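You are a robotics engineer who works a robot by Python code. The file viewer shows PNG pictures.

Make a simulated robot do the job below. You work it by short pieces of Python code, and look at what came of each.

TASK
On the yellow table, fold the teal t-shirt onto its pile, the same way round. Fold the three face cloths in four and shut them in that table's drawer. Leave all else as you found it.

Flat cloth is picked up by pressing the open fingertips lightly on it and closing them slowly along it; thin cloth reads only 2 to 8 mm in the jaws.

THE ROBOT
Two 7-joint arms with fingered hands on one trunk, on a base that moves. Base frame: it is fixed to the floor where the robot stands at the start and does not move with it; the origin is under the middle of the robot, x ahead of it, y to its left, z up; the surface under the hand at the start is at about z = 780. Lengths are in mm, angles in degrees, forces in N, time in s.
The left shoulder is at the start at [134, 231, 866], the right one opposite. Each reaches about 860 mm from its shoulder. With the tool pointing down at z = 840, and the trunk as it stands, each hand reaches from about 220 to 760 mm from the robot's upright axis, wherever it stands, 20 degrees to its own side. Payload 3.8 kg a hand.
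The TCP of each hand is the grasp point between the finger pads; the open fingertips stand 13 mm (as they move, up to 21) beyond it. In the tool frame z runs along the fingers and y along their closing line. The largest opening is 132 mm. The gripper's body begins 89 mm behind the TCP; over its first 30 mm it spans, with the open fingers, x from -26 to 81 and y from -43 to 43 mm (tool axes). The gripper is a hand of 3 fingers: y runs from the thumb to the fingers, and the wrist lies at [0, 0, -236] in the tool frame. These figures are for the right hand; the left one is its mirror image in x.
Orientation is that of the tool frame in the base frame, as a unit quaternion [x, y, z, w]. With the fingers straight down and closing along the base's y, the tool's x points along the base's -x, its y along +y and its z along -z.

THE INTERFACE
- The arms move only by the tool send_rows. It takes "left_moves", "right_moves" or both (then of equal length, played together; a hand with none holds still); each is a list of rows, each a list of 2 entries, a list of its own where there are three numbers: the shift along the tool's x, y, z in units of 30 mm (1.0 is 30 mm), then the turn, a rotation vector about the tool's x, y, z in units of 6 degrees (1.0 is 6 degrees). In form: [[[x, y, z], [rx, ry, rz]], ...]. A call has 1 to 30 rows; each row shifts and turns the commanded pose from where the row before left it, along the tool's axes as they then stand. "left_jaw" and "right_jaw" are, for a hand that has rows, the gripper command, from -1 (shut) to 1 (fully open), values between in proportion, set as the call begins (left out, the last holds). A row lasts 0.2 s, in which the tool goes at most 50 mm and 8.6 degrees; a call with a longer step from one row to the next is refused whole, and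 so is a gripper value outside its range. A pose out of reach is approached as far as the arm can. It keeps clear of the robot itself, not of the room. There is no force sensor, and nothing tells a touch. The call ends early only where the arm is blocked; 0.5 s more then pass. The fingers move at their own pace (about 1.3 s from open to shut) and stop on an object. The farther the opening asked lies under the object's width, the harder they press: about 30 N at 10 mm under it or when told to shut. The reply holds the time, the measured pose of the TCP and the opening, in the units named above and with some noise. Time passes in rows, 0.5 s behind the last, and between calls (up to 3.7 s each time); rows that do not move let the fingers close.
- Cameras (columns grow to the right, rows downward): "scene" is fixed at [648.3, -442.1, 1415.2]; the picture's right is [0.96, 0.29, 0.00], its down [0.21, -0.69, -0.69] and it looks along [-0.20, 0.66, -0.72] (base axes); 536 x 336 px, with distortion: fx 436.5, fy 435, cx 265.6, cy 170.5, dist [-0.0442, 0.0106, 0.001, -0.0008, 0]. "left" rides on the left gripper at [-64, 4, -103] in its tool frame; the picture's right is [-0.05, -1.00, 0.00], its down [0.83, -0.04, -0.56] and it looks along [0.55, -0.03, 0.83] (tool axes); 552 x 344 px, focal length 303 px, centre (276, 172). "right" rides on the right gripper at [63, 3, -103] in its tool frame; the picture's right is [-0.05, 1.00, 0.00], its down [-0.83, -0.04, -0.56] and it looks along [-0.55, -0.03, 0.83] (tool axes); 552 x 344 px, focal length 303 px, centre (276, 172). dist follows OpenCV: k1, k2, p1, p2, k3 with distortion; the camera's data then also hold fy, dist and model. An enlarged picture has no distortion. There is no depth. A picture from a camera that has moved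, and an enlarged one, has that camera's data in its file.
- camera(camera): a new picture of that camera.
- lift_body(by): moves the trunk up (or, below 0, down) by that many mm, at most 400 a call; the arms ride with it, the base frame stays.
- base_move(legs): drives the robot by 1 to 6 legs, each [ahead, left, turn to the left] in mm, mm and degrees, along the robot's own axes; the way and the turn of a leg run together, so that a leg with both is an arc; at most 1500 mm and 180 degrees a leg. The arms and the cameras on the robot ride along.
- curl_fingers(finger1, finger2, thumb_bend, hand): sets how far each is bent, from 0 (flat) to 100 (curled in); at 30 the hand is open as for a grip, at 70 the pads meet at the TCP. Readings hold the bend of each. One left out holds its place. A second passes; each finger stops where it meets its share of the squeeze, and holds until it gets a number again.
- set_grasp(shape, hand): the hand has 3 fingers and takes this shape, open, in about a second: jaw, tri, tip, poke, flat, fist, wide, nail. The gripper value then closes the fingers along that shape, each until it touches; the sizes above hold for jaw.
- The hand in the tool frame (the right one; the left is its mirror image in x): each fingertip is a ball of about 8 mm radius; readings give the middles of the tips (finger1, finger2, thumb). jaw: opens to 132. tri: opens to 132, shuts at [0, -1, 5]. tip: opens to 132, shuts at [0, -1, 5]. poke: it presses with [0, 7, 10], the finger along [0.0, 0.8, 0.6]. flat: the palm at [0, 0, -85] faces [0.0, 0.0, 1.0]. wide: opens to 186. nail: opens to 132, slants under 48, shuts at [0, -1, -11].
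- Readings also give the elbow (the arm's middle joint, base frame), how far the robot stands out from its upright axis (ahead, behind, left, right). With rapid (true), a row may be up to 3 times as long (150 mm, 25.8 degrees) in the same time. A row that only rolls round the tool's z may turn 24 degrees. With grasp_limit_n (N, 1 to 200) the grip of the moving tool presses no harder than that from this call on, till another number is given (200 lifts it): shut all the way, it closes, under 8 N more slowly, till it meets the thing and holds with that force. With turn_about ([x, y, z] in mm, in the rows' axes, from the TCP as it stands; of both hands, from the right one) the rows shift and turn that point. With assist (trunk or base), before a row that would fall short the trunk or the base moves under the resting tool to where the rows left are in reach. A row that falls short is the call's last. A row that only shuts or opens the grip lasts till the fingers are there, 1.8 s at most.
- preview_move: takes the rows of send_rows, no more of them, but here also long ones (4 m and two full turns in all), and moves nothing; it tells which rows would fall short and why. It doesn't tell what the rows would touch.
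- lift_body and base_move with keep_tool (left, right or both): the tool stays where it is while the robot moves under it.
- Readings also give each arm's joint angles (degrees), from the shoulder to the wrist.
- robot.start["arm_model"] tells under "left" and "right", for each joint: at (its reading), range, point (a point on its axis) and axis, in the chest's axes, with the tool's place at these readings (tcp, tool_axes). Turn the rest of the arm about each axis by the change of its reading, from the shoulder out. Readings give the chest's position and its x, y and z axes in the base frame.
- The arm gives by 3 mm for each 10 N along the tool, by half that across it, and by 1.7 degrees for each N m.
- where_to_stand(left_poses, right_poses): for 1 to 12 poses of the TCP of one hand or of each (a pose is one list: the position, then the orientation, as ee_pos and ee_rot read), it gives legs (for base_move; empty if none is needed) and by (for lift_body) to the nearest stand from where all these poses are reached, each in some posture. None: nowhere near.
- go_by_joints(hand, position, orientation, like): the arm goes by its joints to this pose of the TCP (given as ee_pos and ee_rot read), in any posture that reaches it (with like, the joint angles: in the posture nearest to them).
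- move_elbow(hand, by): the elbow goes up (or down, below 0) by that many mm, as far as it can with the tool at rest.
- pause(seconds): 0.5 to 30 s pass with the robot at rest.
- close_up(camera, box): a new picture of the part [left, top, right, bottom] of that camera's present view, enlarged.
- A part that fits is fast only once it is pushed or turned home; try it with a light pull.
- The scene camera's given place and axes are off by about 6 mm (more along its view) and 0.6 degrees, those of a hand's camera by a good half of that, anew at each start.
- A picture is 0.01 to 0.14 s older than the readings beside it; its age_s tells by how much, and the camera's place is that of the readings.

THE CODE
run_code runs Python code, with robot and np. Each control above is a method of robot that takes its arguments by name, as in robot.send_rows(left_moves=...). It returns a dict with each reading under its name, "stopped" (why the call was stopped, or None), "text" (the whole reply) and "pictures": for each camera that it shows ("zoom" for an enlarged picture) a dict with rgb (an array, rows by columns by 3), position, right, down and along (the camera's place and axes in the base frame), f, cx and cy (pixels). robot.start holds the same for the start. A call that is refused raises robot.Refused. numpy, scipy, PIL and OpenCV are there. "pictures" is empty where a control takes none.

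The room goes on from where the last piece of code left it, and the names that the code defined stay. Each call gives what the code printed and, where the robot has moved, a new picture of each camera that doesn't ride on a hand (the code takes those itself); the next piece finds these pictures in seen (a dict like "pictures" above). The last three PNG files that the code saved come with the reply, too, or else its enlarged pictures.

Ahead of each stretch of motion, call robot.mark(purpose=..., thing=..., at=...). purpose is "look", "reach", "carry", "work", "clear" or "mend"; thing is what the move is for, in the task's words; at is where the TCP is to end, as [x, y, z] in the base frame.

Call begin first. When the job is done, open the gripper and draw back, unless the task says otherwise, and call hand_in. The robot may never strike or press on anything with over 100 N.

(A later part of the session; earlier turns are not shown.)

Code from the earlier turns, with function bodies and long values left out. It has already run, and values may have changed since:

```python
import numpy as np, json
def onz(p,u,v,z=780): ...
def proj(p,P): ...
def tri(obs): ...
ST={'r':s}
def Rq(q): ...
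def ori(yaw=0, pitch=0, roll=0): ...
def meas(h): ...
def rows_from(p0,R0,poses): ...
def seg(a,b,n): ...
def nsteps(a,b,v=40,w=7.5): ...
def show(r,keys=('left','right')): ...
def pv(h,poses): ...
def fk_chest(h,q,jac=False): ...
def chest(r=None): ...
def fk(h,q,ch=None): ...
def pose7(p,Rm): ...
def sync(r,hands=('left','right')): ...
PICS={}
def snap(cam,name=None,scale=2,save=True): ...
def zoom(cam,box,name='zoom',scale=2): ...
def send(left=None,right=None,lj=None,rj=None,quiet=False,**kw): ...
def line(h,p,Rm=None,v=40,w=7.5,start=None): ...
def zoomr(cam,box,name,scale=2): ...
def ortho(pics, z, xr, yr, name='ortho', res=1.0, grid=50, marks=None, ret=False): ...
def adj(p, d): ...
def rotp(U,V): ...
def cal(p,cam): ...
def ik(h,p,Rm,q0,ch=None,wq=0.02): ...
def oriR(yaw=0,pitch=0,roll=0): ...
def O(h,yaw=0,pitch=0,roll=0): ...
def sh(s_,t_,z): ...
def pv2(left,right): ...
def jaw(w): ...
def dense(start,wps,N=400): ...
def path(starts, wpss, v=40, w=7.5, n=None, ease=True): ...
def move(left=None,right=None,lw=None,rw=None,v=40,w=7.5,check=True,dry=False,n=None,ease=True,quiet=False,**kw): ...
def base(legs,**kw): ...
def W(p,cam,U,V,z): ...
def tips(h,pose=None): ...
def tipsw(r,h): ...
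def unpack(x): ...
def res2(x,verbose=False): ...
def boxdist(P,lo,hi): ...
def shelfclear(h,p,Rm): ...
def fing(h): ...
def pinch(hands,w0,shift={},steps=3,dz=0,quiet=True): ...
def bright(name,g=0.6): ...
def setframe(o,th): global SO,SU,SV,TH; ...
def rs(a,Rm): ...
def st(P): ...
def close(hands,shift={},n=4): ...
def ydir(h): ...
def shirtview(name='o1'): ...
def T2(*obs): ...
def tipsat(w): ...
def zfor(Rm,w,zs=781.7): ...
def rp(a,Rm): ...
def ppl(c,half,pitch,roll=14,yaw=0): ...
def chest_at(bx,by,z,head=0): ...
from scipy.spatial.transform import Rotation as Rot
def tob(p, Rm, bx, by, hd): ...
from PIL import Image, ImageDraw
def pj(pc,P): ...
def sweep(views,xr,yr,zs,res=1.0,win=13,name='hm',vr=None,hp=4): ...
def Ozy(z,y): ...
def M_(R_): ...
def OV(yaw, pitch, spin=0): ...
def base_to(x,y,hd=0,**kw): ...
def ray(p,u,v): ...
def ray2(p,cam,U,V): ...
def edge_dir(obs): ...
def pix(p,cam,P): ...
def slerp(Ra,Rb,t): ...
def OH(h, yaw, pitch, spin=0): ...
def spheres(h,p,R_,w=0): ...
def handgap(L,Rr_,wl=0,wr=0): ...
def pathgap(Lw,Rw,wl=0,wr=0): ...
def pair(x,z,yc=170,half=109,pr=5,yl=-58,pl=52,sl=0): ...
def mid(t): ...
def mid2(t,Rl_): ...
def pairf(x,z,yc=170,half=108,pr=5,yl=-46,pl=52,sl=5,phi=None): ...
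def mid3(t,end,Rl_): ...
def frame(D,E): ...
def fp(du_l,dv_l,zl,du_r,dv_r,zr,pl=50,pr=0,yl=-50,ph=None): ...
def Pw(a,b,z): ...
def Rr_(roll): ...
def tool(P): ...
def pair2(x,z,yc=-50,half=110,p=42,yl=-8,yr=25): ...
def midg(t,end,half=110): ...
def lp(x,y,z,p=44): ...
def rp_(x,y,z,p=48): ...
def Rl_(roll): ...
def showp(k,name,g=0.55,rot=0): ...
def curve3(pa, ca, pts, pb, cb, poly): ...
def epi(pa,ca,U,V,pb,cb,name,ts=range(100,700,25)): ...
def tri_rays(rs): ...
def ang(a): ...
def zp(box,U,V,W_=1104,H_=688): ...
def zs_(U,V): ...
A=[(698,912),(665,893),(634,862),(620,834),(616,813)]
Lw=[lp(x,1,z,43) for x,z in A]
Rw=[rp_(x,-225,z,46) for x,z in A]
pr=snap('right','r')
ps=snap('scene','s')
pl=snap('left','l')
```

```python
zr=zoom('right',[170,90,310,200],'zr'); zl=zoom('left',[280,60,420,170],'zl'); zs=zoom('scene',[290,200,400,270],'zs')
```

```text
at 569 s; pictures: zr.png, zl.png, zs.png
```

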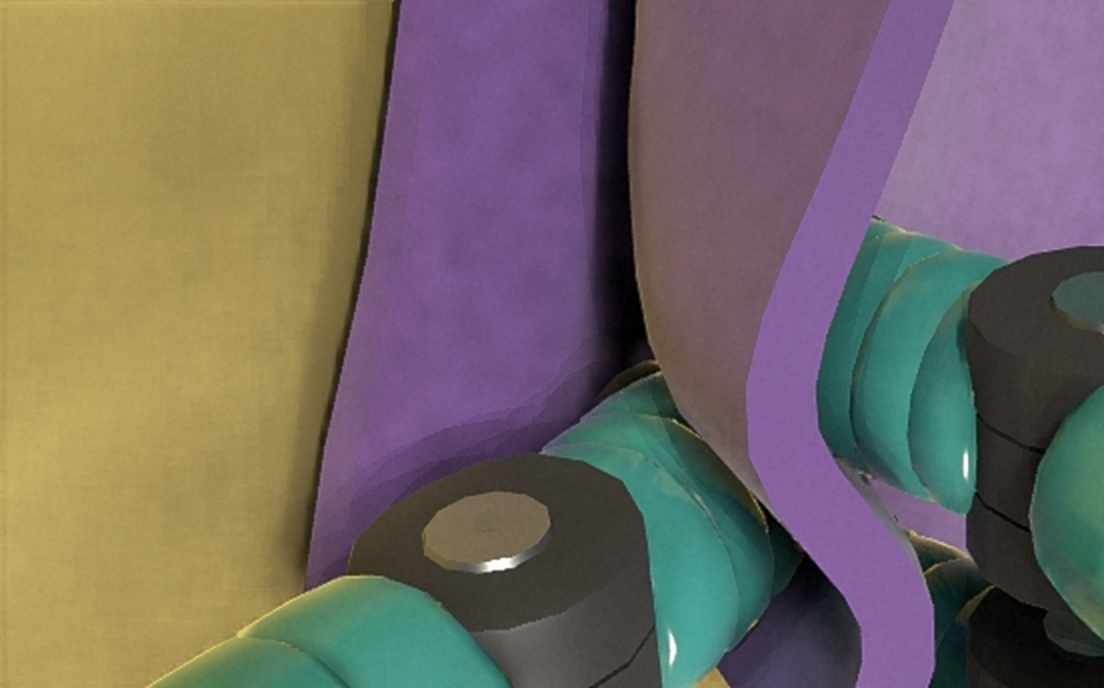

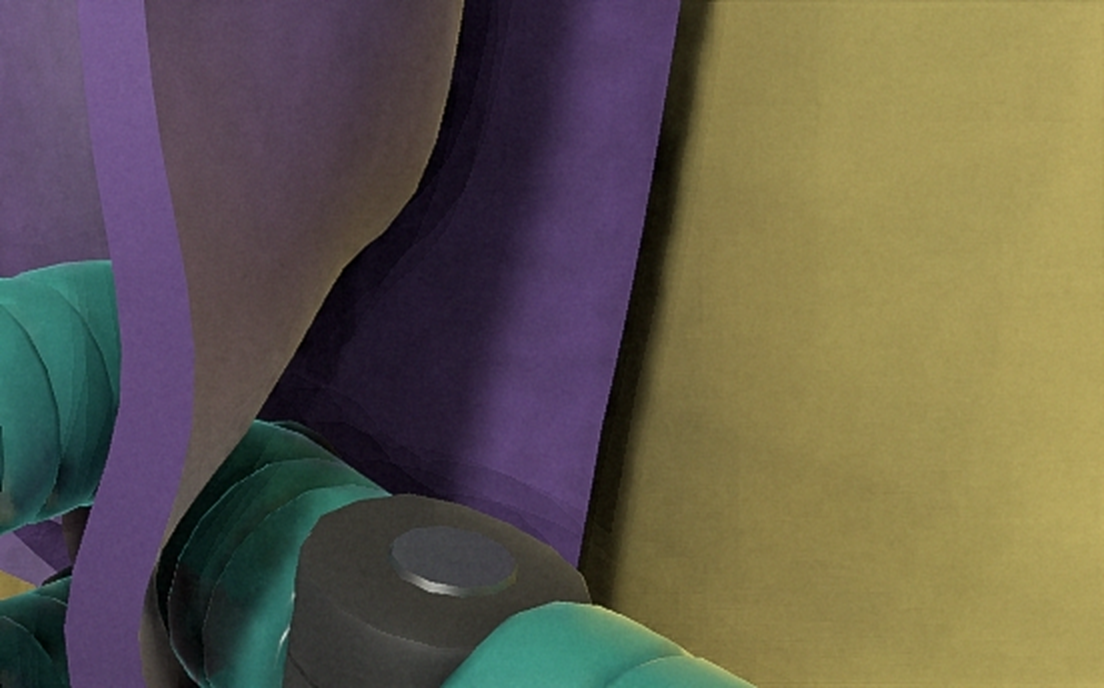

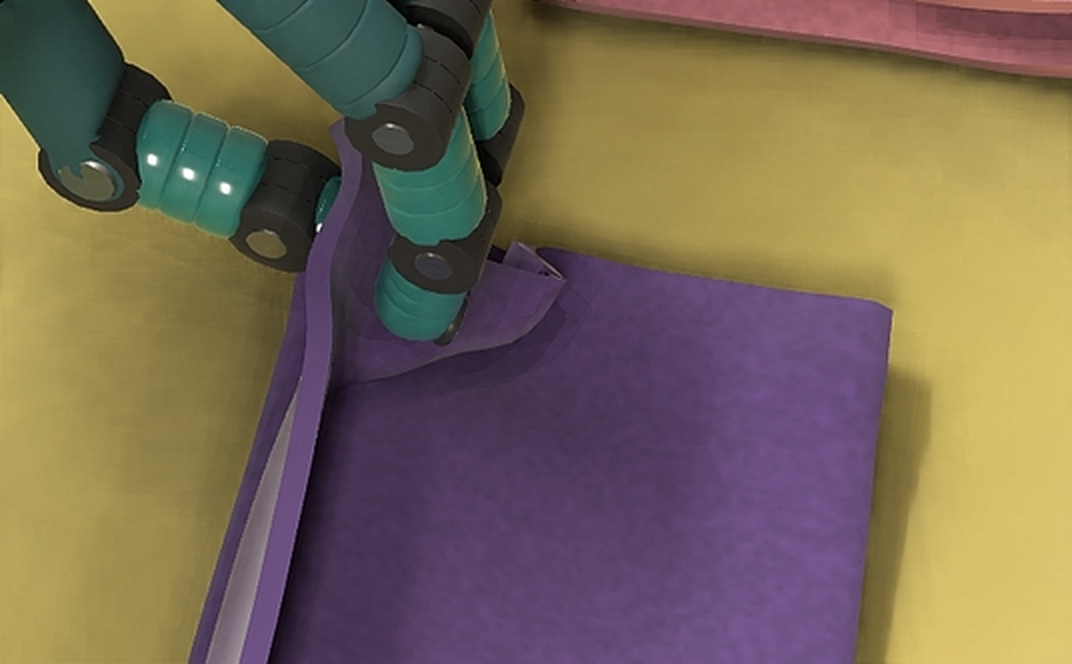

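```python
robot.mark(purpose='mend',thing='purple face cloth',at=[622,-225,814])
A=[(638,848),(685,895),(726,912)]
r=move(left=[lp(x,1,z,43) for x,z in A],right=[rp_(x,-225,z,46) for x,z in A],v=18)
ps=snap('scene','s0')
A=[(700,890),(662,853),(637,829),(623,814)]
r=move(left=[lp(x,1,z,43) for x,z in A],right=[rp_(x,-225,z,46) for x,z in A],v=15)
pr=snap('right','r'); ps=snap('scene','s'); pl=snap('left','l')
zs=zoom('scene',[290,200,420,282],'zs')
```

```text
t 571.5 stopped None base [78.8, -109.3, 0.1] chest [64.7, -112.0, 1181.3] trunk [-479.0, 2.0]
  left [725.4  -0.1 912.4] z [0.68, -0.06, -0.73] y [0.73, -0.06, 0.68] w 0.0 err [-0.6 -1.1  0.4] 0.2 J [101.1, 43.6, -109.0, 89.3, -131.6, 44.0, -88.5] elb [413.9, 222.1, 1239.0]
  right [ 727.2 -225.2  913.2] z [0.65, 0.31, -0.69] y [0.62, 0.31, 0.72] w 0.0 err [ 1.2 -0.2  1.2] 0.2 J [58.0, 40.8, -44.3, 88.2, -135.8, 56.1, -154.4] elb [354.2, -500.1, 1046.0]
t 575.0 stopped None base [78.8, -109.3, 0.1] chest [64.3, -112.1, 1181.6] trunk [-479.0, 2.0]
  left [622.2  -0.4 814.6] z [0.68, -0.06, -0.73] y [0.73, -0.06, 0.68] w 0.0 err [-0.8 -1.4  0.6] 0.3 J [88.9, 43.4, -110.2, 104.8, -155.6, 56.4, -68.2] elb [409.0, 241.0, 1175.0]
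  right [ 624.1 -226.1  814.7] z [0.65, 0.32, -0.69] y [0.62, 0.3, 0.72] w 0.0 err [ 1.1 -1.1  0.7] 0.2 J [39.7, 42.4, -46.8, 104.0, -153.8, 53.3, -143.3] elb [279.1, -531.0, 981.8]
at 575 s; pictures: scene, s.png, l.png, zs.png
```

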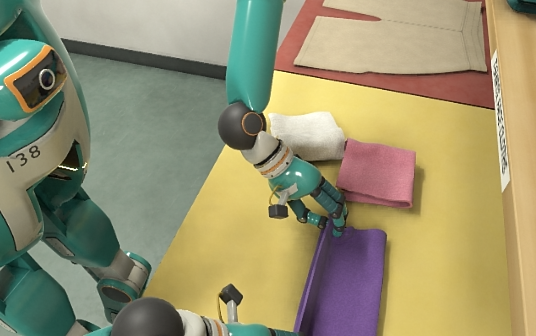

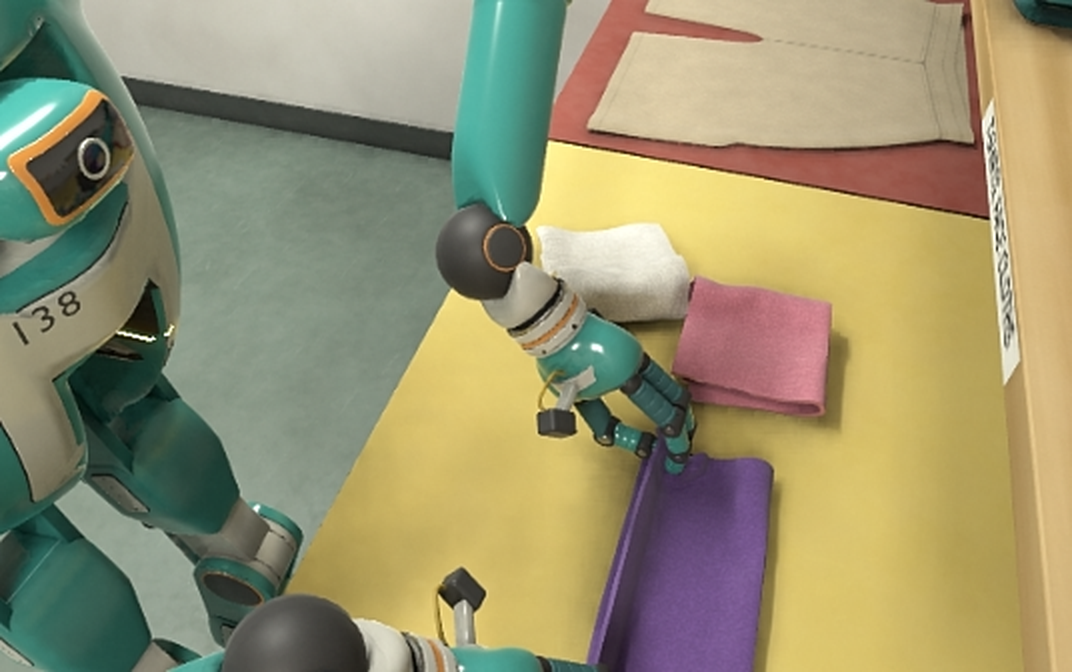

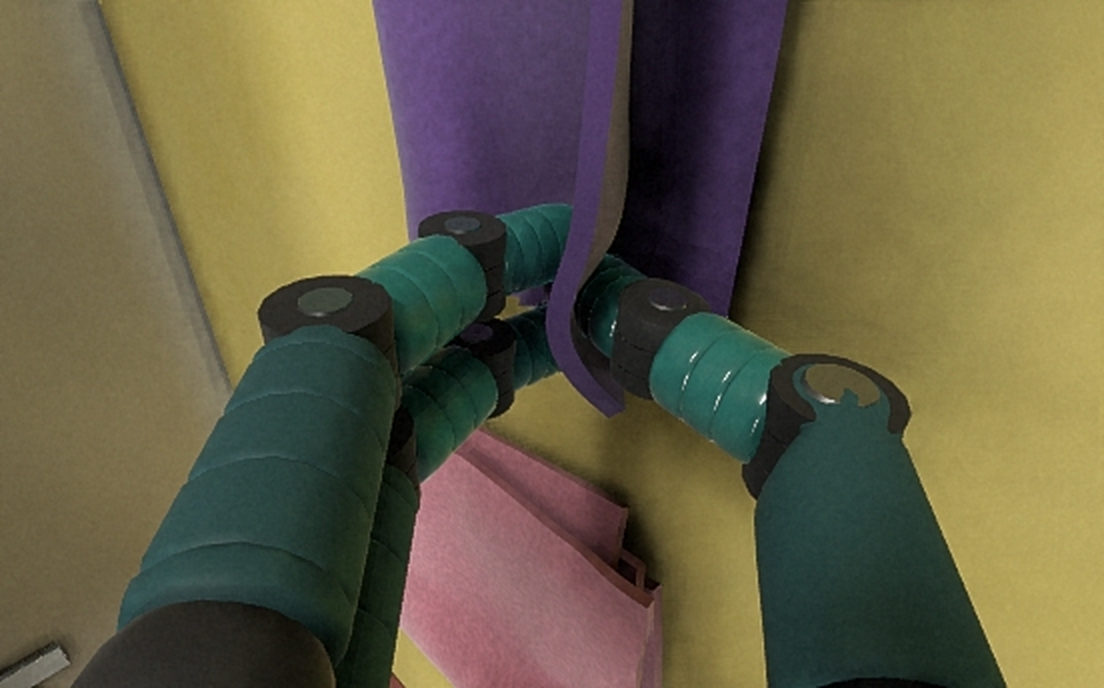

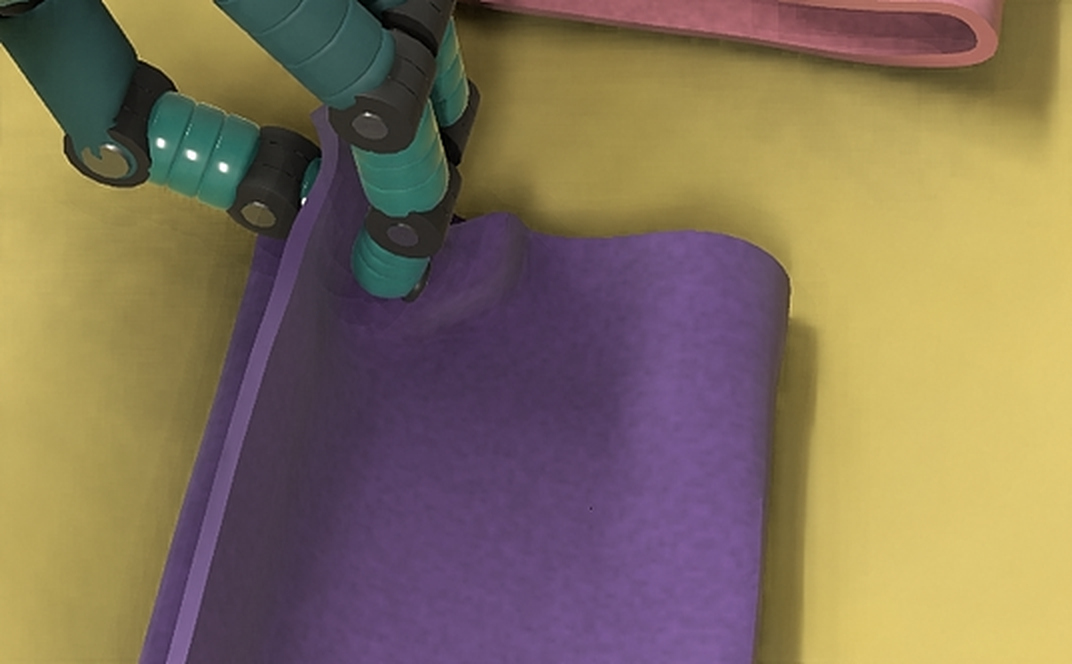

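```python
def onY(p,cam,U,V,y):
    o,d=ray2(p,cam,U,V); return o+d*(y-o[1])/d[1]
for y in (20,26):
    pts=[onY(zs,'scene',U,V,y) for U,V in [(790,290),(775,257),(740,237),(700,231),(640,235),(570,238),(530,232),(510,212),(460,222),(315,112)]]
    print(y,[tuple(np.round(P[[0,2]]).astype(int)) for P in pts])
print('bottom edge',[np.round(W(zs,'scene',U,V,783)) for U,V in [(258,236),(205,430),(143,660)]])
print('fold',[np.round(W(zs,'scene',U,V,791)) for U,V in [(790,290),(768,470),(753,660)]])
print('top edge',curve3(pl,'left',[(606,5),(597,100),(585,200),(565,280)],zs,'scene',[(315,112),(328,160),(300,235),(262,350),(222,490),(177,660)]))
showp('r','r',1.0)
```

```text
20 [(np.int64(712), np.int64(805)), (np.int64(707), np.int64(815)), (np.int64(699), np.int64(819)), (np.int64(691), np.int64(818)), (np.int64(679), np.int64(811)), (np.int64(666), np.int64(805)), (np.int64(657), np.int64(803)), (np.int64(652), np.int64(809)), (np.int64(642), np.int64(801)), (np.int64(608), np.int64(827))]
26 [(np.int64(713), np.int64(797)), (np.int64(708), np.int64(807)), (np.int64(700), np.int64(811)), (np.int64(692), np.int64(810)), (np.int64(680), np.int64(804)), (np.int64(666), np.int64(797)), (np.int64(657), np.int64(796)), (np.int64(652), np.int64(801)), (np.int64(642), np.int64(793)), (np.int64(607), np.int64(819))]
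bottom edge [array([600.,  17., 783.]), array([600., -36., 783.]), array([600., -92., 783.])]
fold [array([714.,  31., 791.]), array([714., -16., 791.]), array([716., -61., 791.])]
top edge [array([609.2, -55.5, 821.4]), array([609.5, -42.7, 822.3]), array([610.3, -27. , 823.8]), array([611.4, -13.1, 827.6])]
at 575 s; pictures: r.png
```

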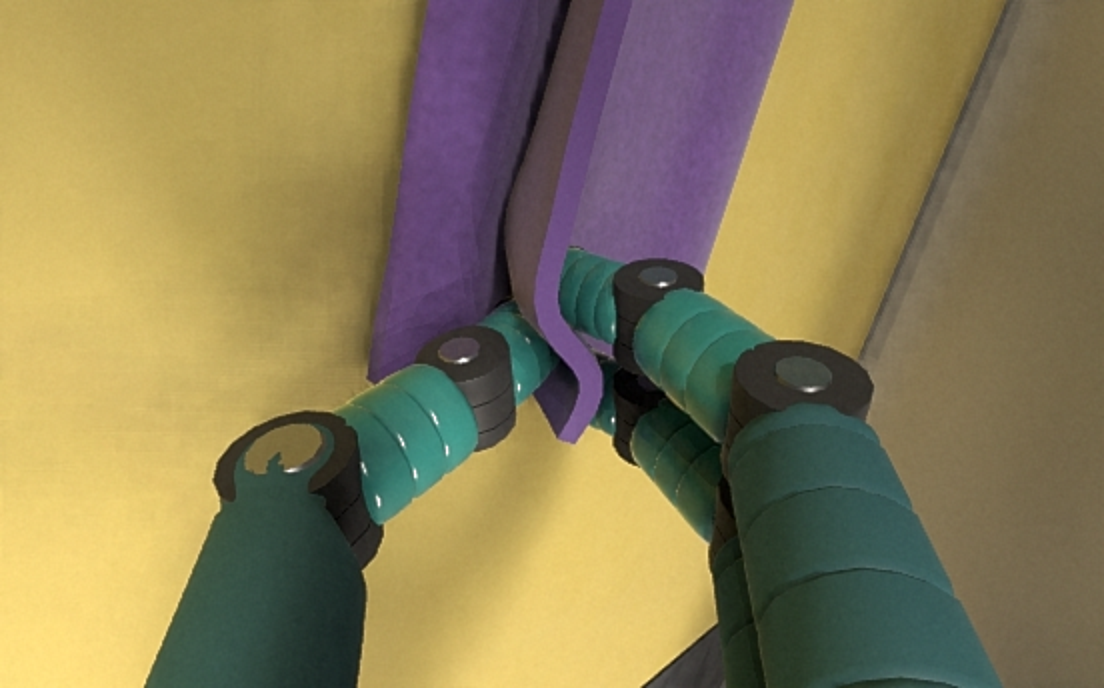

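```python
robot.mark(purpose='clear',thing='purple face cloth',at=[540,-235,900])
A=[(625,815),(626,816),(626,817),(626,817),(620,817),(606,819),(588,824),(570,836),(553,858),(542,885),(538,900)]
r=send(left=[lp(x,1,z,43) for x,z in A],right=[rp_(x,-225,z,46) for x,z in A],lj=jaw(28),rj=jaw(28))
ps=snap('scene','s'); pr=snap('right','r'); pl=snap('left','l')
print({k:v for k,v in r.items() if k not in ('pictures','text')})
```

```text
t 577.7 stopped None base [78.8, -109.3, 0.1] chest [64.5, -112.0, 1181.5] trunk [-479.0, 2.0]
  left [536.4   1.2 899.9] z [0.68, -0.06, -0.73] y [0.73, -0.06, 0.68] w 28.5 err [-1.6  0.2 -0.1] 0.2 J [96.2, 51.9, -107.3, 130.3, -151.2, 72.2, -64.9] elb [395.0, 270.1, 1228.1]
  right [ 539.4 -226.   899.9] z [0.65, 0.31, -0.69] y [0.62, 0.3, 0.72] w 26.9 err [ 1.4 -1.  -0.1] 0.3 J [36.9, 49.3, -41.8, 129.9, -153.1, 71.4, -135.3] elb [261.0, -564.9, 999.2]
{'stopped': None, 't': 577.7, 'left_ee_pos': [536.4, 1.2, 899.9], 'left_ee_rot': [0.685, 0.63, 0.247, 0.271], 'left_width': 28.5, 'left_shape': 'jaw', 'left_bend': [61.0, 62.0, 61.0], 'left_fingertips': [[-12.8, 21.5, 5.0], [12.0, 22.6, 4.9], [-0.1, -23.3, 4.1]], 'left_joint angles': [96.2, 51.9, -107.3, 130.3, -151.2, 72.2, -64.9], 'left_elbow': [395.0, 270.1, 1228.1], 'right_ee_pos': [539.4, -226.0, 899.9], 'right_ee_rot': [0.487, 0.78, 0.332, 0.209], 'right_width': 26.9, 'right_shape': 'jaw', 'right_bend': [61.0, 62.0, 62.0], 'right_fingertips': [[11.6, 21.6, 5.1], [-12.1, 23.0, 5.0], [-0.2, -22.3, 3.5]], 'right_joint angles': [36.9, 49.3, -41.8, 129.9, -153.1, 71.4, -135.3], 'right_elbow': [261.0, -564.9, 999.2], "left joints allow a turn about the tool's z of": [150.0, -290.0], "right joints allow a turn about the tool's z of": [350.0, -90.0], 'trunk travel left (down, up)': [-479.0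, 2.0], 'robot x, y, heading': [78.8, -109.3, 0.1], 'stands out': [500.0, 280.0, 460.0, 530.0], 'chest position': [64.5, -112.0, 1181.5], 'chest axes': [[0.991, -0.0023, -0.1336], [0.0023, 1.0, 0.0], [0.1336, -0.0003, 0.991]]}
at 578 s; pictures: scene, s.png, r.png, l.png
```

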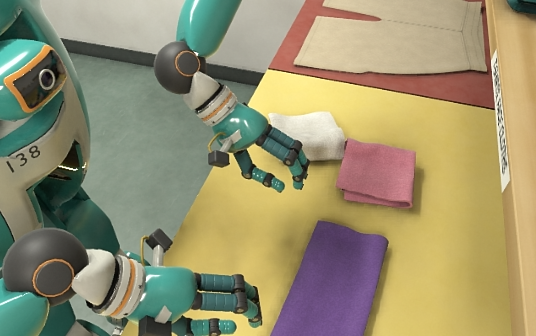

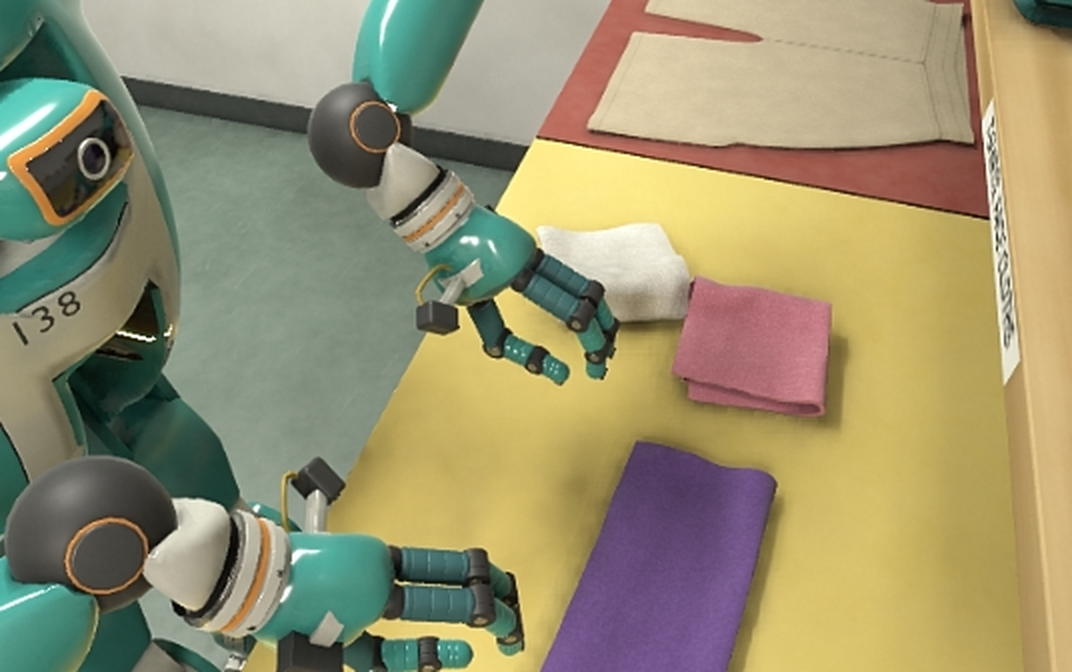

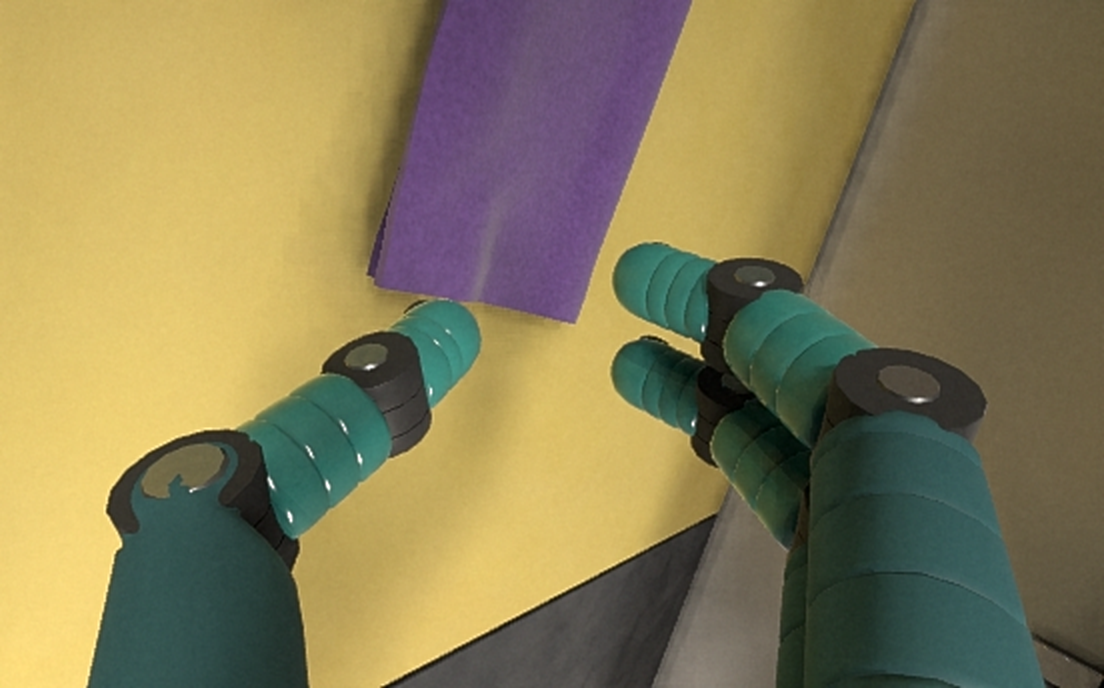

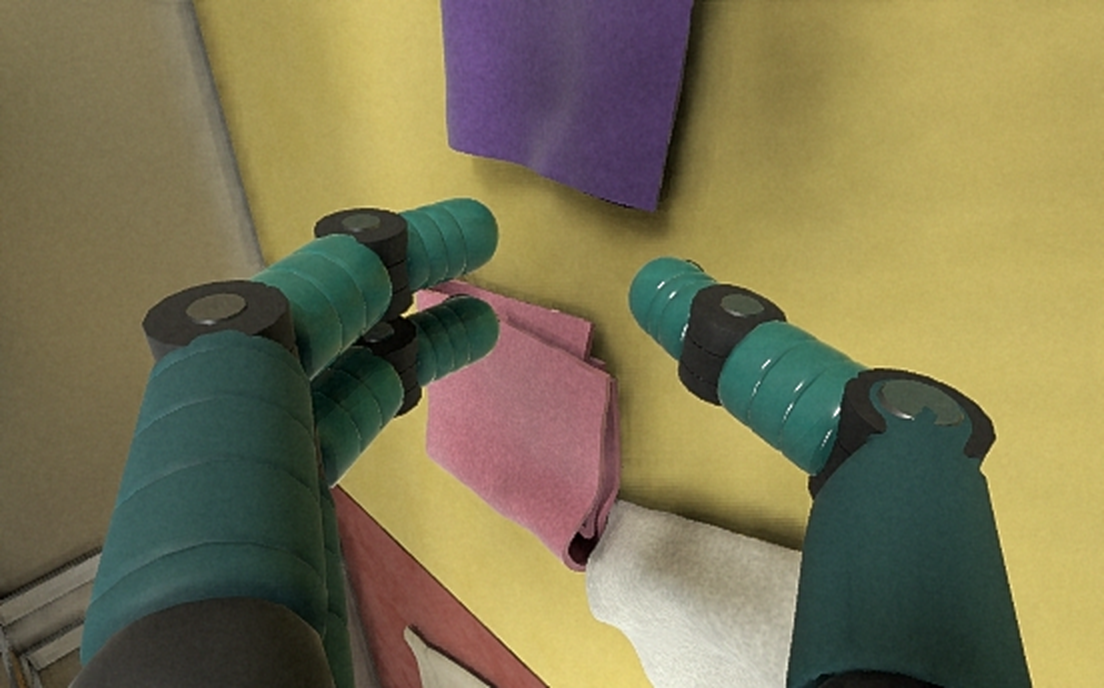

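```python
print('L near',T2((pl,'left',655,209),(ps,'scene',637,441)))
print('L far',T2((pl,'left',452,150),(ps,'scene',772,476)))
for U,V,z in [(376,286,790),(368,273,783),(577,323,792),(690,3,795),(444,3,790)]: print('R',np.round(W(pr,'right',U,V,z),1))
print(list(PICS.keys()))
import os; print(sorted(os.listdir('.'))[:200])
```

```text
L near (array([591.4,  22.5, 792.7]), [4.323910101193489, 4.323910101193602])
L far (array([710.8,  16.9, 797.1]), [3.5185193057919815, 3.518519305791902])
R [ 571.2 -248.2  790. ]
R [ 571.6 -245.2  783. ]
R [ 696.5 -260.7  792. ]
R [709.7 -97.  795. ]
R [ 575.8 -149.2  790. ]
['R1', 'L1', 'S1', 'R2', 'Z2a', 'Z2b', 'Z2c', 'L2', 'R2b', 'Za', 'Zb', 'Zc', 'La', 'Ra', 'Lb', 'Rb', 'z1', 'z2', 'z3', 'Sx', 'tmp', 'L5', 's', 'l', 'r', 'z', 'shelfR0', 'shelfR1', 'shelfR2', 'shelfL2', 'zR', 'zL', 'shelfR3', 'zR3', 'r0', 'zl', 'zs', 'zr', 'l0', 'pkL', 'pkR', 'pL', 'pR', 'uR', 'uL', 'pkR2', 'z0', 'uR2w', 'uR2', 'uR3', 's0']
['.link', '.mark', '.new', '.shown', 'L1.png', 'L2.png', 'La.png', 'Lb.png', 'R1.png', 'R2.png', 'Ra.png', 'Rb.png', 'S1.png', 'Sx.png', 'Z2a.png', 'Z2b.png', 'Z2c.png', 'Za.png', 'Zb.png', 'Zc.png', 'a.png', 'b.png', 'c.png', 'e1.png', 'hm.png', 'l.png', 'l0.png', 'left.png', 'now.json', 'o1.png', 'o2.png', 'pL.png', 'pR.png', 'pics', 'printed.txt', 'r.png', 'r0.png', 'right.png', 's.png', 's0.png', 'scene.png', 'uL.png', 'uR.png', 'uR2.png', 'z.png', 'z0.png', 'z1.png', 'z2.png', 'z3.png', 'zL.png', 'zl.png', 'zr.png', 'zrot.png', 'zs.png']
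at 578 s; pictures: none, as the robot has not moved
```

```python
ks=['R1','L1','R2','L2','R2b','La','Ra','Lb','Rb','Z2a','Z2b','Z2c','Za','Zb','Zc','L5']
sheet=Image.new('RGB',(4*400,4*260))
from PIL import ImageDraw
for i,k in enumerate(ks):
    im=Image.fromarray(np.asarray(PICS[k]['rgb'])).resize((400,250)); d=ImageDraw.Draw(im); d.text((4,4),k+' '+str(np.round(PICS[k]['position'])),fill=(255,0,0)); sheet.paste(im,(400*(i%4),260*(i//4)))
sheet.save('a.png')
```

```text
at 578 s; pictures: a.png
```

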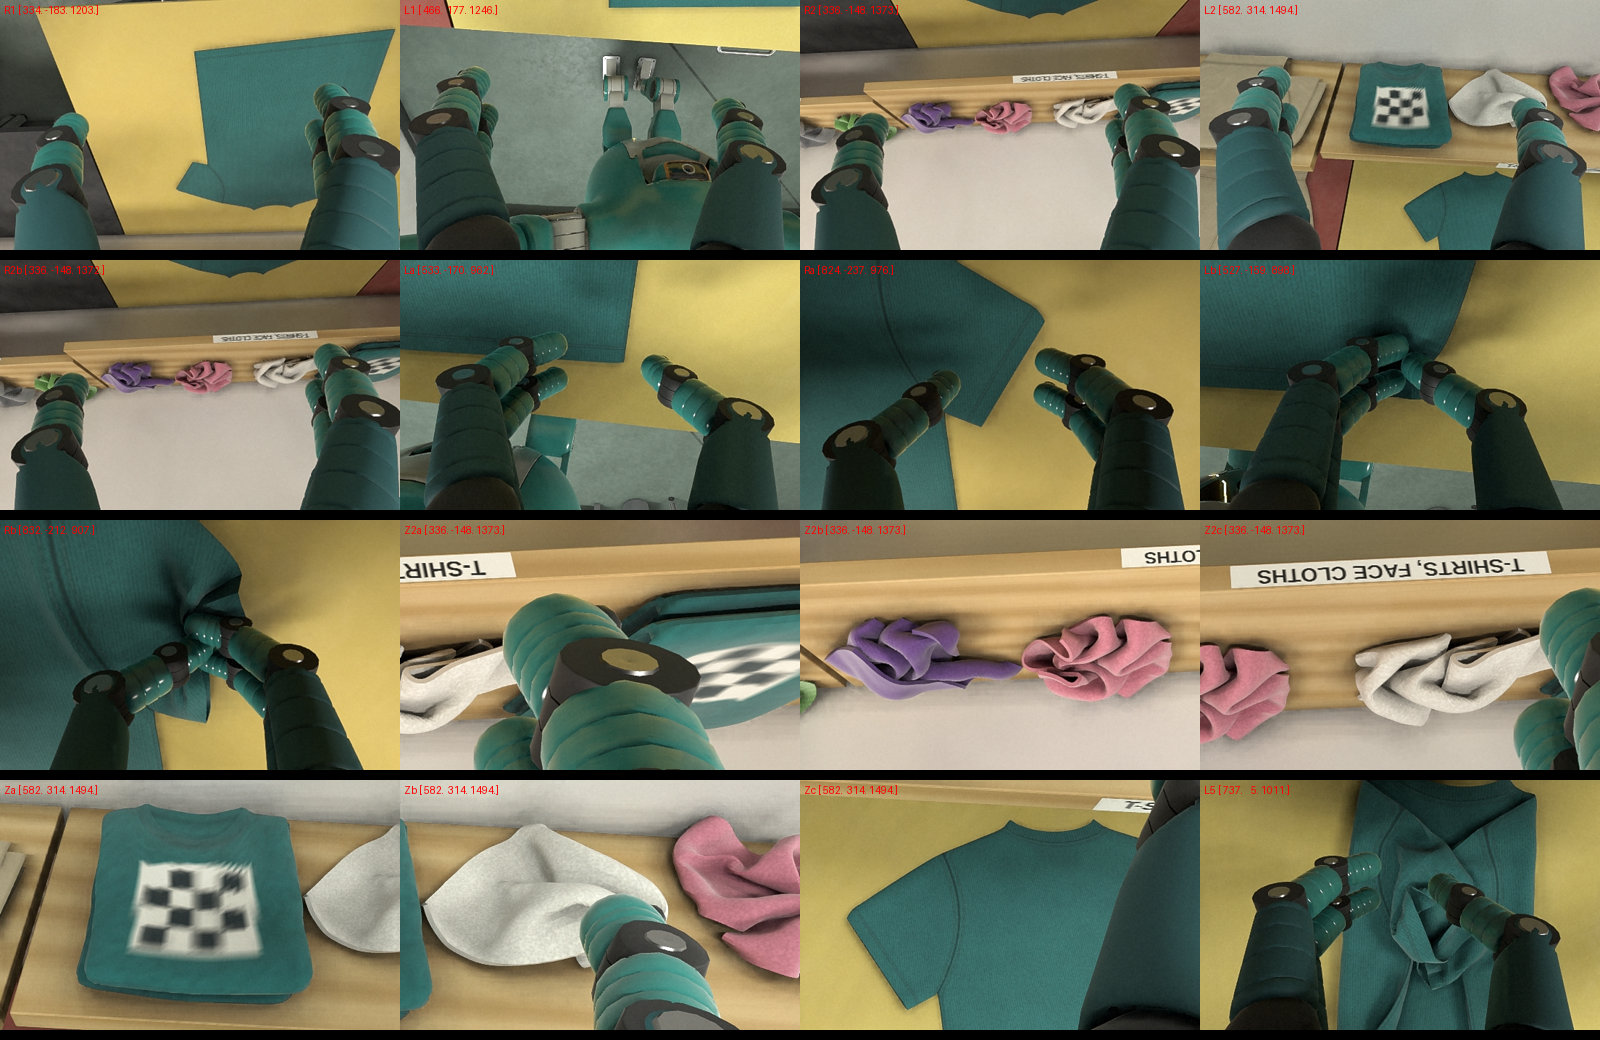

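```python
print(robot.start['pictures'].keys())
for c,n in (('left','a'),('right','b')):
    if c in robot.start['pictures']:
        p=robot.start['pictures'][c]; PICS['start_'+c]=p; showp('start_'+c,n,0.7); print(c,p['position'],p['along'])
showp('L1','c',0.7)
print({k:v for k,v in robot.start.items() if k not in ('pictures','text','arm_model')})
print(robot.start['arm_model']['right'])
```

```text
dict_keys(['scene', 'right', 'left'])
left [ 465.9  176.8 1046.1] [-0.6 -0.  -0.8]
right [ 333.9 -182.7 1003.8] [ 0.6 -0.  -0.8]
{'stopped': None, 't': 0.0, 'left_ee_pos': [402.1, 172.4, 942.8], 'left_ee_rot': [-0.002, 1.0, -0.002, 0.002], 'left_width': 131.8, 'left_shape': 'jaw', 'left_bend': [30.0, 30.0, 30.0], 'left_fingertips': [[-12.4, 73.5, 4.6], [11.5, 74.1, 4.7], [0.0, -75.8, 5.1]], 'left_joint angles': [166.9, 76.1, -72.2, 107.3, -46.7, 114.5, -11.1], 'left_elbow': [328.7, 425.8, 1036.1], 'right_ee_pos': [397.9, -185.2, 900.9], 'right_ee_rot': [0.0, 1.0, -0.003, 0.004], 'right_width': 131.8, 'right_shape': 'jaw', 'right_bend': [30.0, 30.0, 30.0], 'right_fingertips': [[11.8, 74.3, 4.7], [-11.9, 74.3, 5.6], [0.3, -75.3, 3.6]], 'right_joint angles': [152.9, 78.6, -59.1, 115.5, 130.2, -115.0, -6.9], 'right_elbow': [343.0, -442.2, 995.9], 'trunk travel left (down, up)': [-150.0, 332.0], 'robot x, y, heading': [2.5, -0.4, -0.0], 'stands out': [490.0, 300.0, 500.0, 510.0], 'chest position': [89.7, -0.0, 853.7], 'chest axes': [[0.7508, 0.0, -0.6605], [0.0, 1.0, 0.0], [0.6605, 0.0, 0.7508]]}
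{'at': [152.85, 78.55, -59.11, 115.51, 130.18, -114.98, -6.95], 'range': [[-66.0, 170.0], [-23.0, 147.0], [-147.0, 147.0], [2.0, 144.0], [-164.0, 164.0], [-115.0, 115.0], [-172.0, 172.0]], 'point': [[20.0, -173.9, 0.0], [29.3, -231.5, 36.8], [50.5, -300.4, 101.3], [96.5, -441.7, 273.8], [82.2, -366.3, 337.5], [42.5, -183.7, 415.0], [79.2, -184.0, 374.0]], 'axis': [[0.0, -0.9553, 0.2955], [0.8898, -0.1348, -0.4359], [0.2187, -0.7124, 0.6668], [-0.9692, -0.2378, 0.0638], [-0.1963, 0.9027, 0.383], [0.7389, -0.1206, 0.6629], [0.6671, -0.0068, -0.7449]], 'slides': [False, False, False, False, False, False, False], 'tcp': [200.1, -185.3, 238.9], 'tool_axes': [[-0.7449, -0.0004, -0.6671], [0.0042, 1.0, -0.0053], [0.6671, -0.0068, -0.7449]]}
at 578 s; pictures: a.png, b.png, c.png
```

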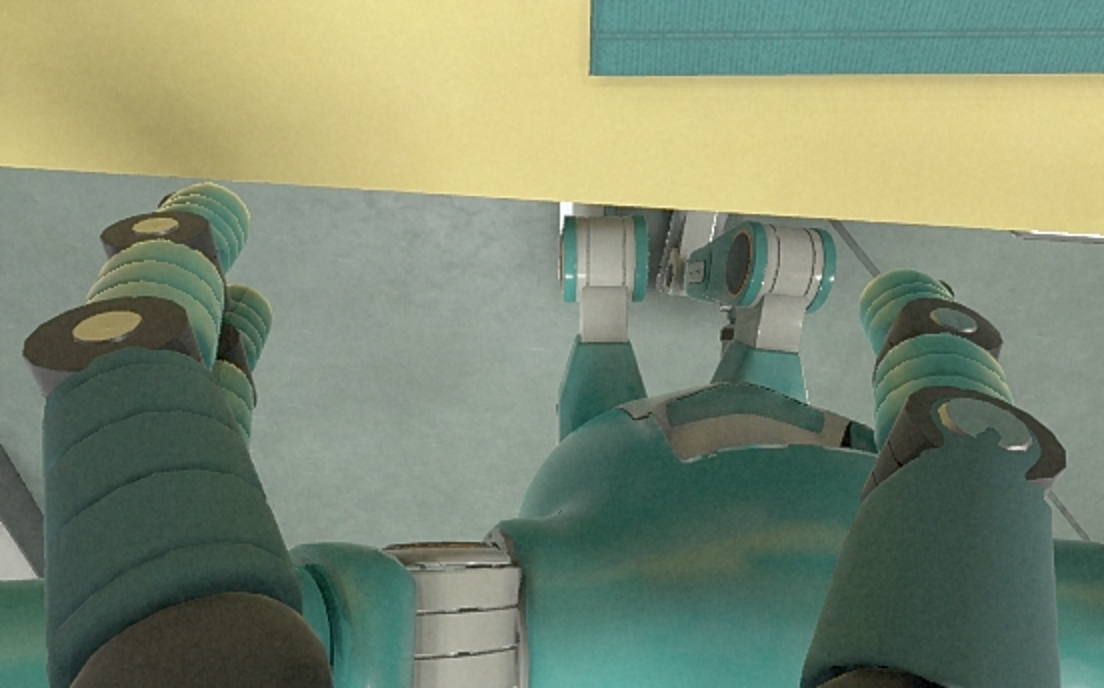

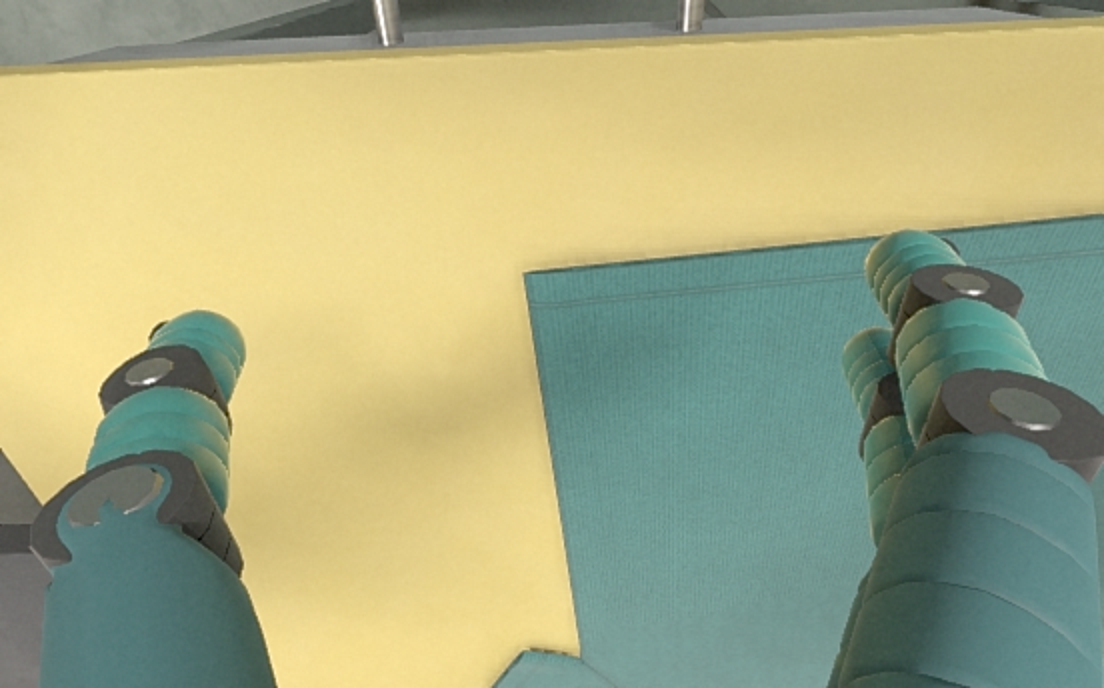

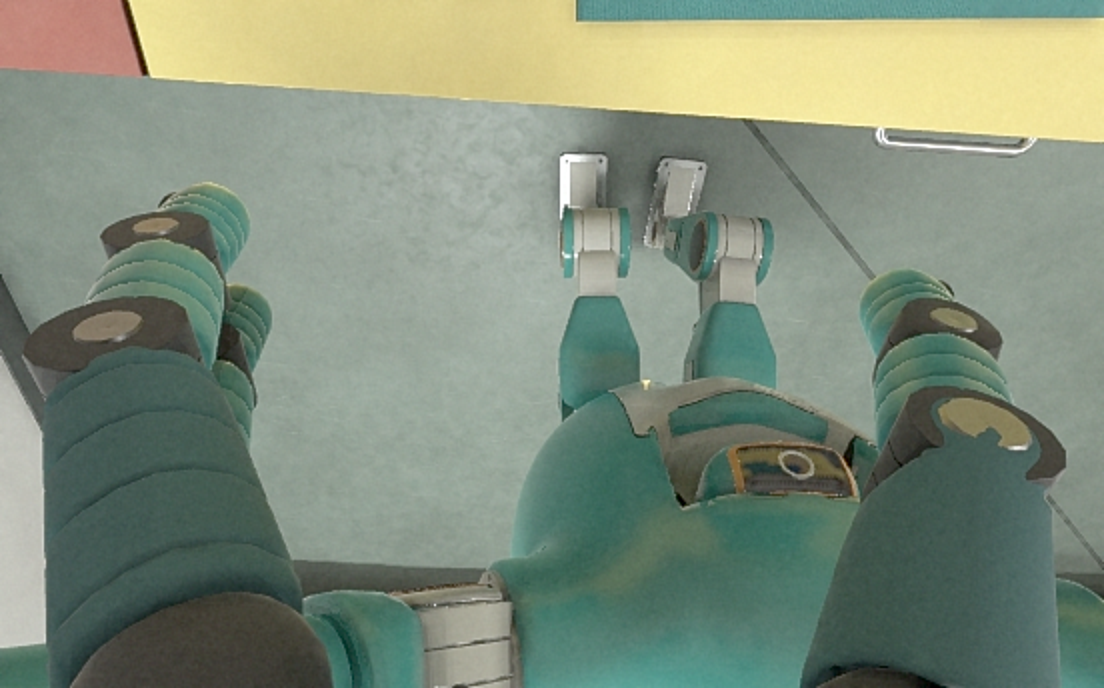

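```python
def onX(p,cam,U,V,x):
    o,d=ray2(p,cam,U,V); return o+d*(x-o[0])/d[0]
sr=PICS['start_right']; L1=PICS['L1']
for U,V in [(391,43),(691,31),(140,45),(55,62),(985,8),(1030,15)]: print((U,V),np.round(onX(sr,'right',U,V,367)))
print(T2((sr,'right',384,5),(L1,'left',1032,140)),T2((sr,'right',692,5),(L1,'left',879,132)))
AM=robot.start['arm_model']
def fkc(h,q):
    m=AM[h]; Rm=np.eye(3); t=np.zeros(3); pts=[]; axs=[]
    for i in range(7):
        a=np.array(m['axis'][i]); a=a/np.linalg.norm(a); p=np.array(m['point'][i])
        pts.append(Rm@p+t); axs.append(Rm@a)
        Ri=Rot.from_rotvec(a*np.radians(q[i]-m['at'][i])).as_matrix()
        t=t+Rm@(p-Ri@p); Rm=Rm@Ri
    return Rm@np.array(m['tcp'])+t, Rm@np.array(m['tool_axes']).T, np.array(pts), np.array(axs)
r=ST['r']; Cp=np.array(r['chest position']); CR=np.array(r['chest axes']).T
for h in ('left','right'):
    p,Rm,pts,axs=fkc(h,r[h+'_joint angles']); print(h,np.round(Cp+CR@p),r[h+'_ee_pos'],np.round(np.degrees((Rot.from_matrix(CR@Rm).inv()*meas(h)[1]).magnitude()),1),np.round(Cp+CR@pts[3]))
```

```text
(391, 43) [ 367. -264.  678.]
(691, 31) [ 367. -120.  691.]
(140, 45) [ 367. -417.  631.]
(55, 62) [ 367. -430.  683.]
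(985, 8) [367.  32. 662.]
(1030, 15) [367.  33. 696.]
(array([ 343.2, -255. ,  702.9]), [6.493271553898753, 6.493271553898735]) (array([ 346. , -118.2,  701.4]), [10.165217454263948, 10.165217454263942])
left [536.   0. 900.] [536.4, 1.2, 899.9] 0.1 [ 395.  270. 1227.]
right [ 539. -227.  899.] [539.4, -226.0, 899.9] 0.1 [ 261. -565.  999.]
at 578 s; pictures: none, as the robot has not moved
```

```python
from scipy.optimize import least_squares
def chest(bx,by,hd,dz=0):
    # chest pose for a stand; trunk up (dz 0) or lowered by 125
    Rz=Rot.from_euler('z',hd,degrees=True).as_matrix()
    return np.array([bx,by,0])+Rz@np.array([-14.3,-2.7,1181.5]), Rz@Rot.from_euler('y',7.7,degrees=True).as_matrix()
def ik(h,C,pose,q0,mar=3,wq=0.03):
    Cp,CR=C; pt=CR.T@(np.array(pose[0])-Cp); Rt=CR.T@pose[1].as_matrix(); rg=np.array(AM[h]['range'])
    lo,hi=rg[:,0]+mar,rg[:,1]-mar; q0=np.clip(q0,lo+1e-3,hi-1e-3)
    def f(q):
        p,Rm,pts,_=fkc(h,q); return np.r_[p-pt,200*Rot.from_matrix(Rm@Rt.T).as_rotvec(),wq*(q-q0)]
    s=least_squares(f,q0,bounds=(lo,hi),max_nfev=60); e=f(s.x)
    return s.x,np.linalg.norm(e[:6]),Cp+CR@fkc(h,s.x)[2][3]
def track(h,C,start,wps,q0,verbose=True):
    q=np.array(q0,float); worst=0; cur=start
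    for name,w_ in wps:
        P=path([cur],[[w_]],v=60,w=15,ease=False)[0]; em=0
        for pz in P: q,e,elb=ik(h,C,pz,q); em=max(em,e)
        cur=w_; worst=max(worst,em)
        if verbose: print('  %-10s err %4.0f max %4.0f'%(name,e,em),np.round(q).astype(int),'elb',np.round(elb).astype(int))
    return worst
def P_(x,y,z,R): return (np.array([x,y,z],float),R)
q0=ST['r']['right_joint angles']
for bx,by,hd in ((100,290,0),(140,290,-15),(100,290,-30)):
    C=chest(bx,by,hd); Rz=Rot.from_euler('z',hd,degrees=True)
    st=(np.array([bx,by,0])+Rz.apply(meas('right')[0]-[78.8,-109.3,0]),Rz*meas('right')[1])
    print(bx,by,hd)
    Rh=OH('right',0,50,0); V=O('right',0,0,0)
    track('right',C,st,[('over',P_(300,-190,880,Rh)),('pre',P_(280,-190,750,Rh)),('handle',P_(334,-190,700,Rh)),('pulled',P_(40,-190,700,Rh)),('up',P_(60,-190,880,Rh)),
       ('purple',P_(643,-116,800,V)),('lift',P_(643,-116,930,V)),('dr1',P_(250,-380,850,V)),('lay1',P_(250,-265,690,O('right',0,0,-35))),('up',P_(250,-250,880,V)),('pink',P_(677,225,800,V)),('white',P_(548,190,800,O('right',24,0,0))),('dr3',P_(250,0,850,V)),('lay3',P_(250,-115,690,O('right',0,0,35)))],q0)
```

```text
100 290 0
  over       err   12 max   29 [ -63   47   30  138 -133   24 -169] elb [-152 -161 1135]
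  pre        err    0 max    3 [ -54   49    7  118 -144    4 -169] elb [-129 -172 1095]
  handle     err    0 max    0 [ -40   47    0  108 -147    7 -169] elb [ -86 -177 1032]
  pulled     err   16 max   16 [ -63   50  -17   85 -149  -47 -169] elb [-153 -158 1131]
  up         err   75 max   75 [ -63  104  -58  107 -112  -86 -169] elb [  69 -268 1259]
  purple     err  133 max  133 [ -63  144   23  101   39   -5 -169] elb [ 299 -172 1304]
  lift       err  129 max  129 [ -51  144   17  103   42   -3 -169] elb [ 285 -164 1338]
  dr1        err    0 max   24 [ -62   85   37   93  -82   61 -109] elb [  12 -265 1226]
  lay1       err    0 max    0 [ -10   77  -40  117 -161   78  -34] elb [  82 -266 1090]
  up         err    0 max    0 [ 17 133 -69 127 -66  25 -96] elb [ 115 -209 1380]
  pink       err    0 max    0 [  77   17  -60   44 -112   83  -51] elb [ 433   59 1084]
  white      err    0 max    0 [  65   37  -64   93 -113   88  -49] elb [ 399  -68 1058]
  dr3        err   58 max   58 [  -2   54   -4  141 -112  112  -42] elb [ 101 -216  987]
  lay3       err    0 max   21 [ -26   56    3   99  -87   70 -107] elb [ -11 -218 1026]
140 290 -15
  over       err    0 max    7 [ -60   74   24  134 -141   12 -152] elb [-137 -193 1187]
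  pre        err    0 max    0 [ -40   63   -4  117 -150    5 -160] elb [-134 -177 1089]
  handle     err    0 max    0 [ -24   59  -15  107 -151    8 -162] elb [ -88 -181 1029]
  pulled     err    0 max    0 [ -60   60  -12   93 -157  -36 -165] elb [-193 -128 1140]
  up         err   28 max   56 [  52  138 -144  123 -137  -47 -169] elb [ -73 -165 1355]
  purple     err    0 max   25 [  88   41 -104   51  -69   62  -82] elb [ 373 -128 1165]
  lift       err    0 max    0 [ 100   49 -103   61  -67   73  -78] elb [ 356 -148 1245]
  dr1        err    0 max    0 [  85  109 -118   94  -70   50 -114] elb [  49 -259 1271]
  lay1       err    0 max    0 [  59   76 -116  115 -156   69  -15] elb [ 170 -263 1139]
  up         err    0 max    0 [  81  118 -106  124  -89   55  -85] elb [   5 -243 1288]
  pink       err    0 max    0 [ 91  -3 -89  25 -84  73 -60] elb [ 415  106 1119]
  white      err    0 max    0 [ 90  25 -95  87 -94  67 -48] elb [ 411  -48 1155]
  dr3        err   49 max   49 [ 114   65 -144  141 -105   38  -17] elb [ 282 -197 1307]
  lay3       err    0 max   15 [  48   84 -102   98  -38   34 -131] elb [ 120 -272 1152]
100 290 -30
  over       err    0 max    0 [   5   90  -28  127 -141   19 -142] elb [-148 -222 1163]
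  pre        err    0 max    0 [   3   72  -37  111 -151   12 -151] elb [-153 -196 1063]
  handle     err    0 max    0 [  14   62  -46   98 -151   12 -154] elb [ -99 -193 1013]
  pulled     err    0 max    0 [ -36   75  -23  100 -155  -23 -161] elb [-262 -132 1119]
  up         err   51 max   51 [ -63   77   12  119 -161  -20 -147] elb [-288 -111 1201]
  purple     err   40 max   40 [  83    5  -36   11 -132   71 -102] elb [ 306  -19 1114]
  lift       err   27 max   34 [  96   10  -60   11 -104   83 -101] elb [ 316  -21 1181]
  dr1        err   65 max   67 [  73   45  -17    5 -136   95 -149] elb [ 167 -207 1139]
  lay1       err  134 max  134 [  59   10  -51    5 -161   74  -86] elb [231 -49 991]
  up         err  138 max  151 [  76   37    0    5 -156  111 -141] elb [ 204 -181 1141]
  pink       err   57 max  141 [ 92 -20 -79  11 -95  64 -70] elb [ 311  138 1116]
  white      err    0 max   28 [ 91   1 -89  54 -92  73 -72] elb [ 317   22 1125]
  dr3        err    0 max    0 [  84   64  -95  138 -109   70  -25] elb [ 108 -239 1197]
  lay3       err    0 max    0 [  51   64  -83   82  -60   56 -113] elb [  27 -238 1082]
at 578 s; pictures: none, as the robot has not moved
```

```python
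robot.mark(purpose='reach',thing="yellow table's drawer handle",at=[338,-190,697])
r=base_to(140,280,-15)
sync(r); show(r)
ps=snap('scene','s'); pr=snap('right','r')
```

```text
t 585.8 stopped stopped in leg 1: the robot was blocked (the scanner: something stands in the base's way); the commanded pose is now the measured one base [141.5, 276.5, -14.9] chest [126.9, 278.2, 1181.6] trunk [-479.0, 2.0]
  left [612.  266.3 900. ] z [0.64, -0.23, -0.73] y [0.69, -0.24, 0.68] w 28.5 err [0. 0. 0.] 0.0 J [96.2, 51.8, -107.3, 130.2, -151.1, 72.2, -64.9] elb [544.0, 562.9, 1227.9]
  right [556.1  46.  900.2] z [0.71, 0.14, -0.69] y [0.68, 0.14, 0.72] w 26.9 err [0. 0. 0.] 0.0 J [36.8, 49.4, -41.7, 130.0, -153.0, 71.3, -135.3] elb [200.0, -210.0, 999.9]
stands out [500.0, 280.0, 460.0, 530.0]
t 585.8 stopped stopped in leg 1: the robot was blocked (the scanner: something stands in the base's way); the commanded pose is now the measured one base [141.5, 276.5, -14.9] chest [126.9, 278.2, 1181.6] trunk [-479.0, 2.0]
  left [612.  266.3 900. ] z [0.64, -0.23, -0.73] y [0.69, -0.24, 0.68] w 28.5 err [0. 0. 0.] 0.0 J [96.2, 51.8, -107.3, 130.2, -151.1, 72.2, -64.9] elb [544.0, 562.9, 1227.9]
  right [556.1  46.  900.2] z [0.71, 0.14, -0.69] y [0.68, 0.14, 0.72] w 26.9 err [0. 0. 0.] 0.0 J [36.8, 49.4, -41.7, 130.0, -153.0, 71.3, -135.3] elb [200.0, -210.0, 999.9]
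at 586 s; pictures: scene, s.png, r.png
```

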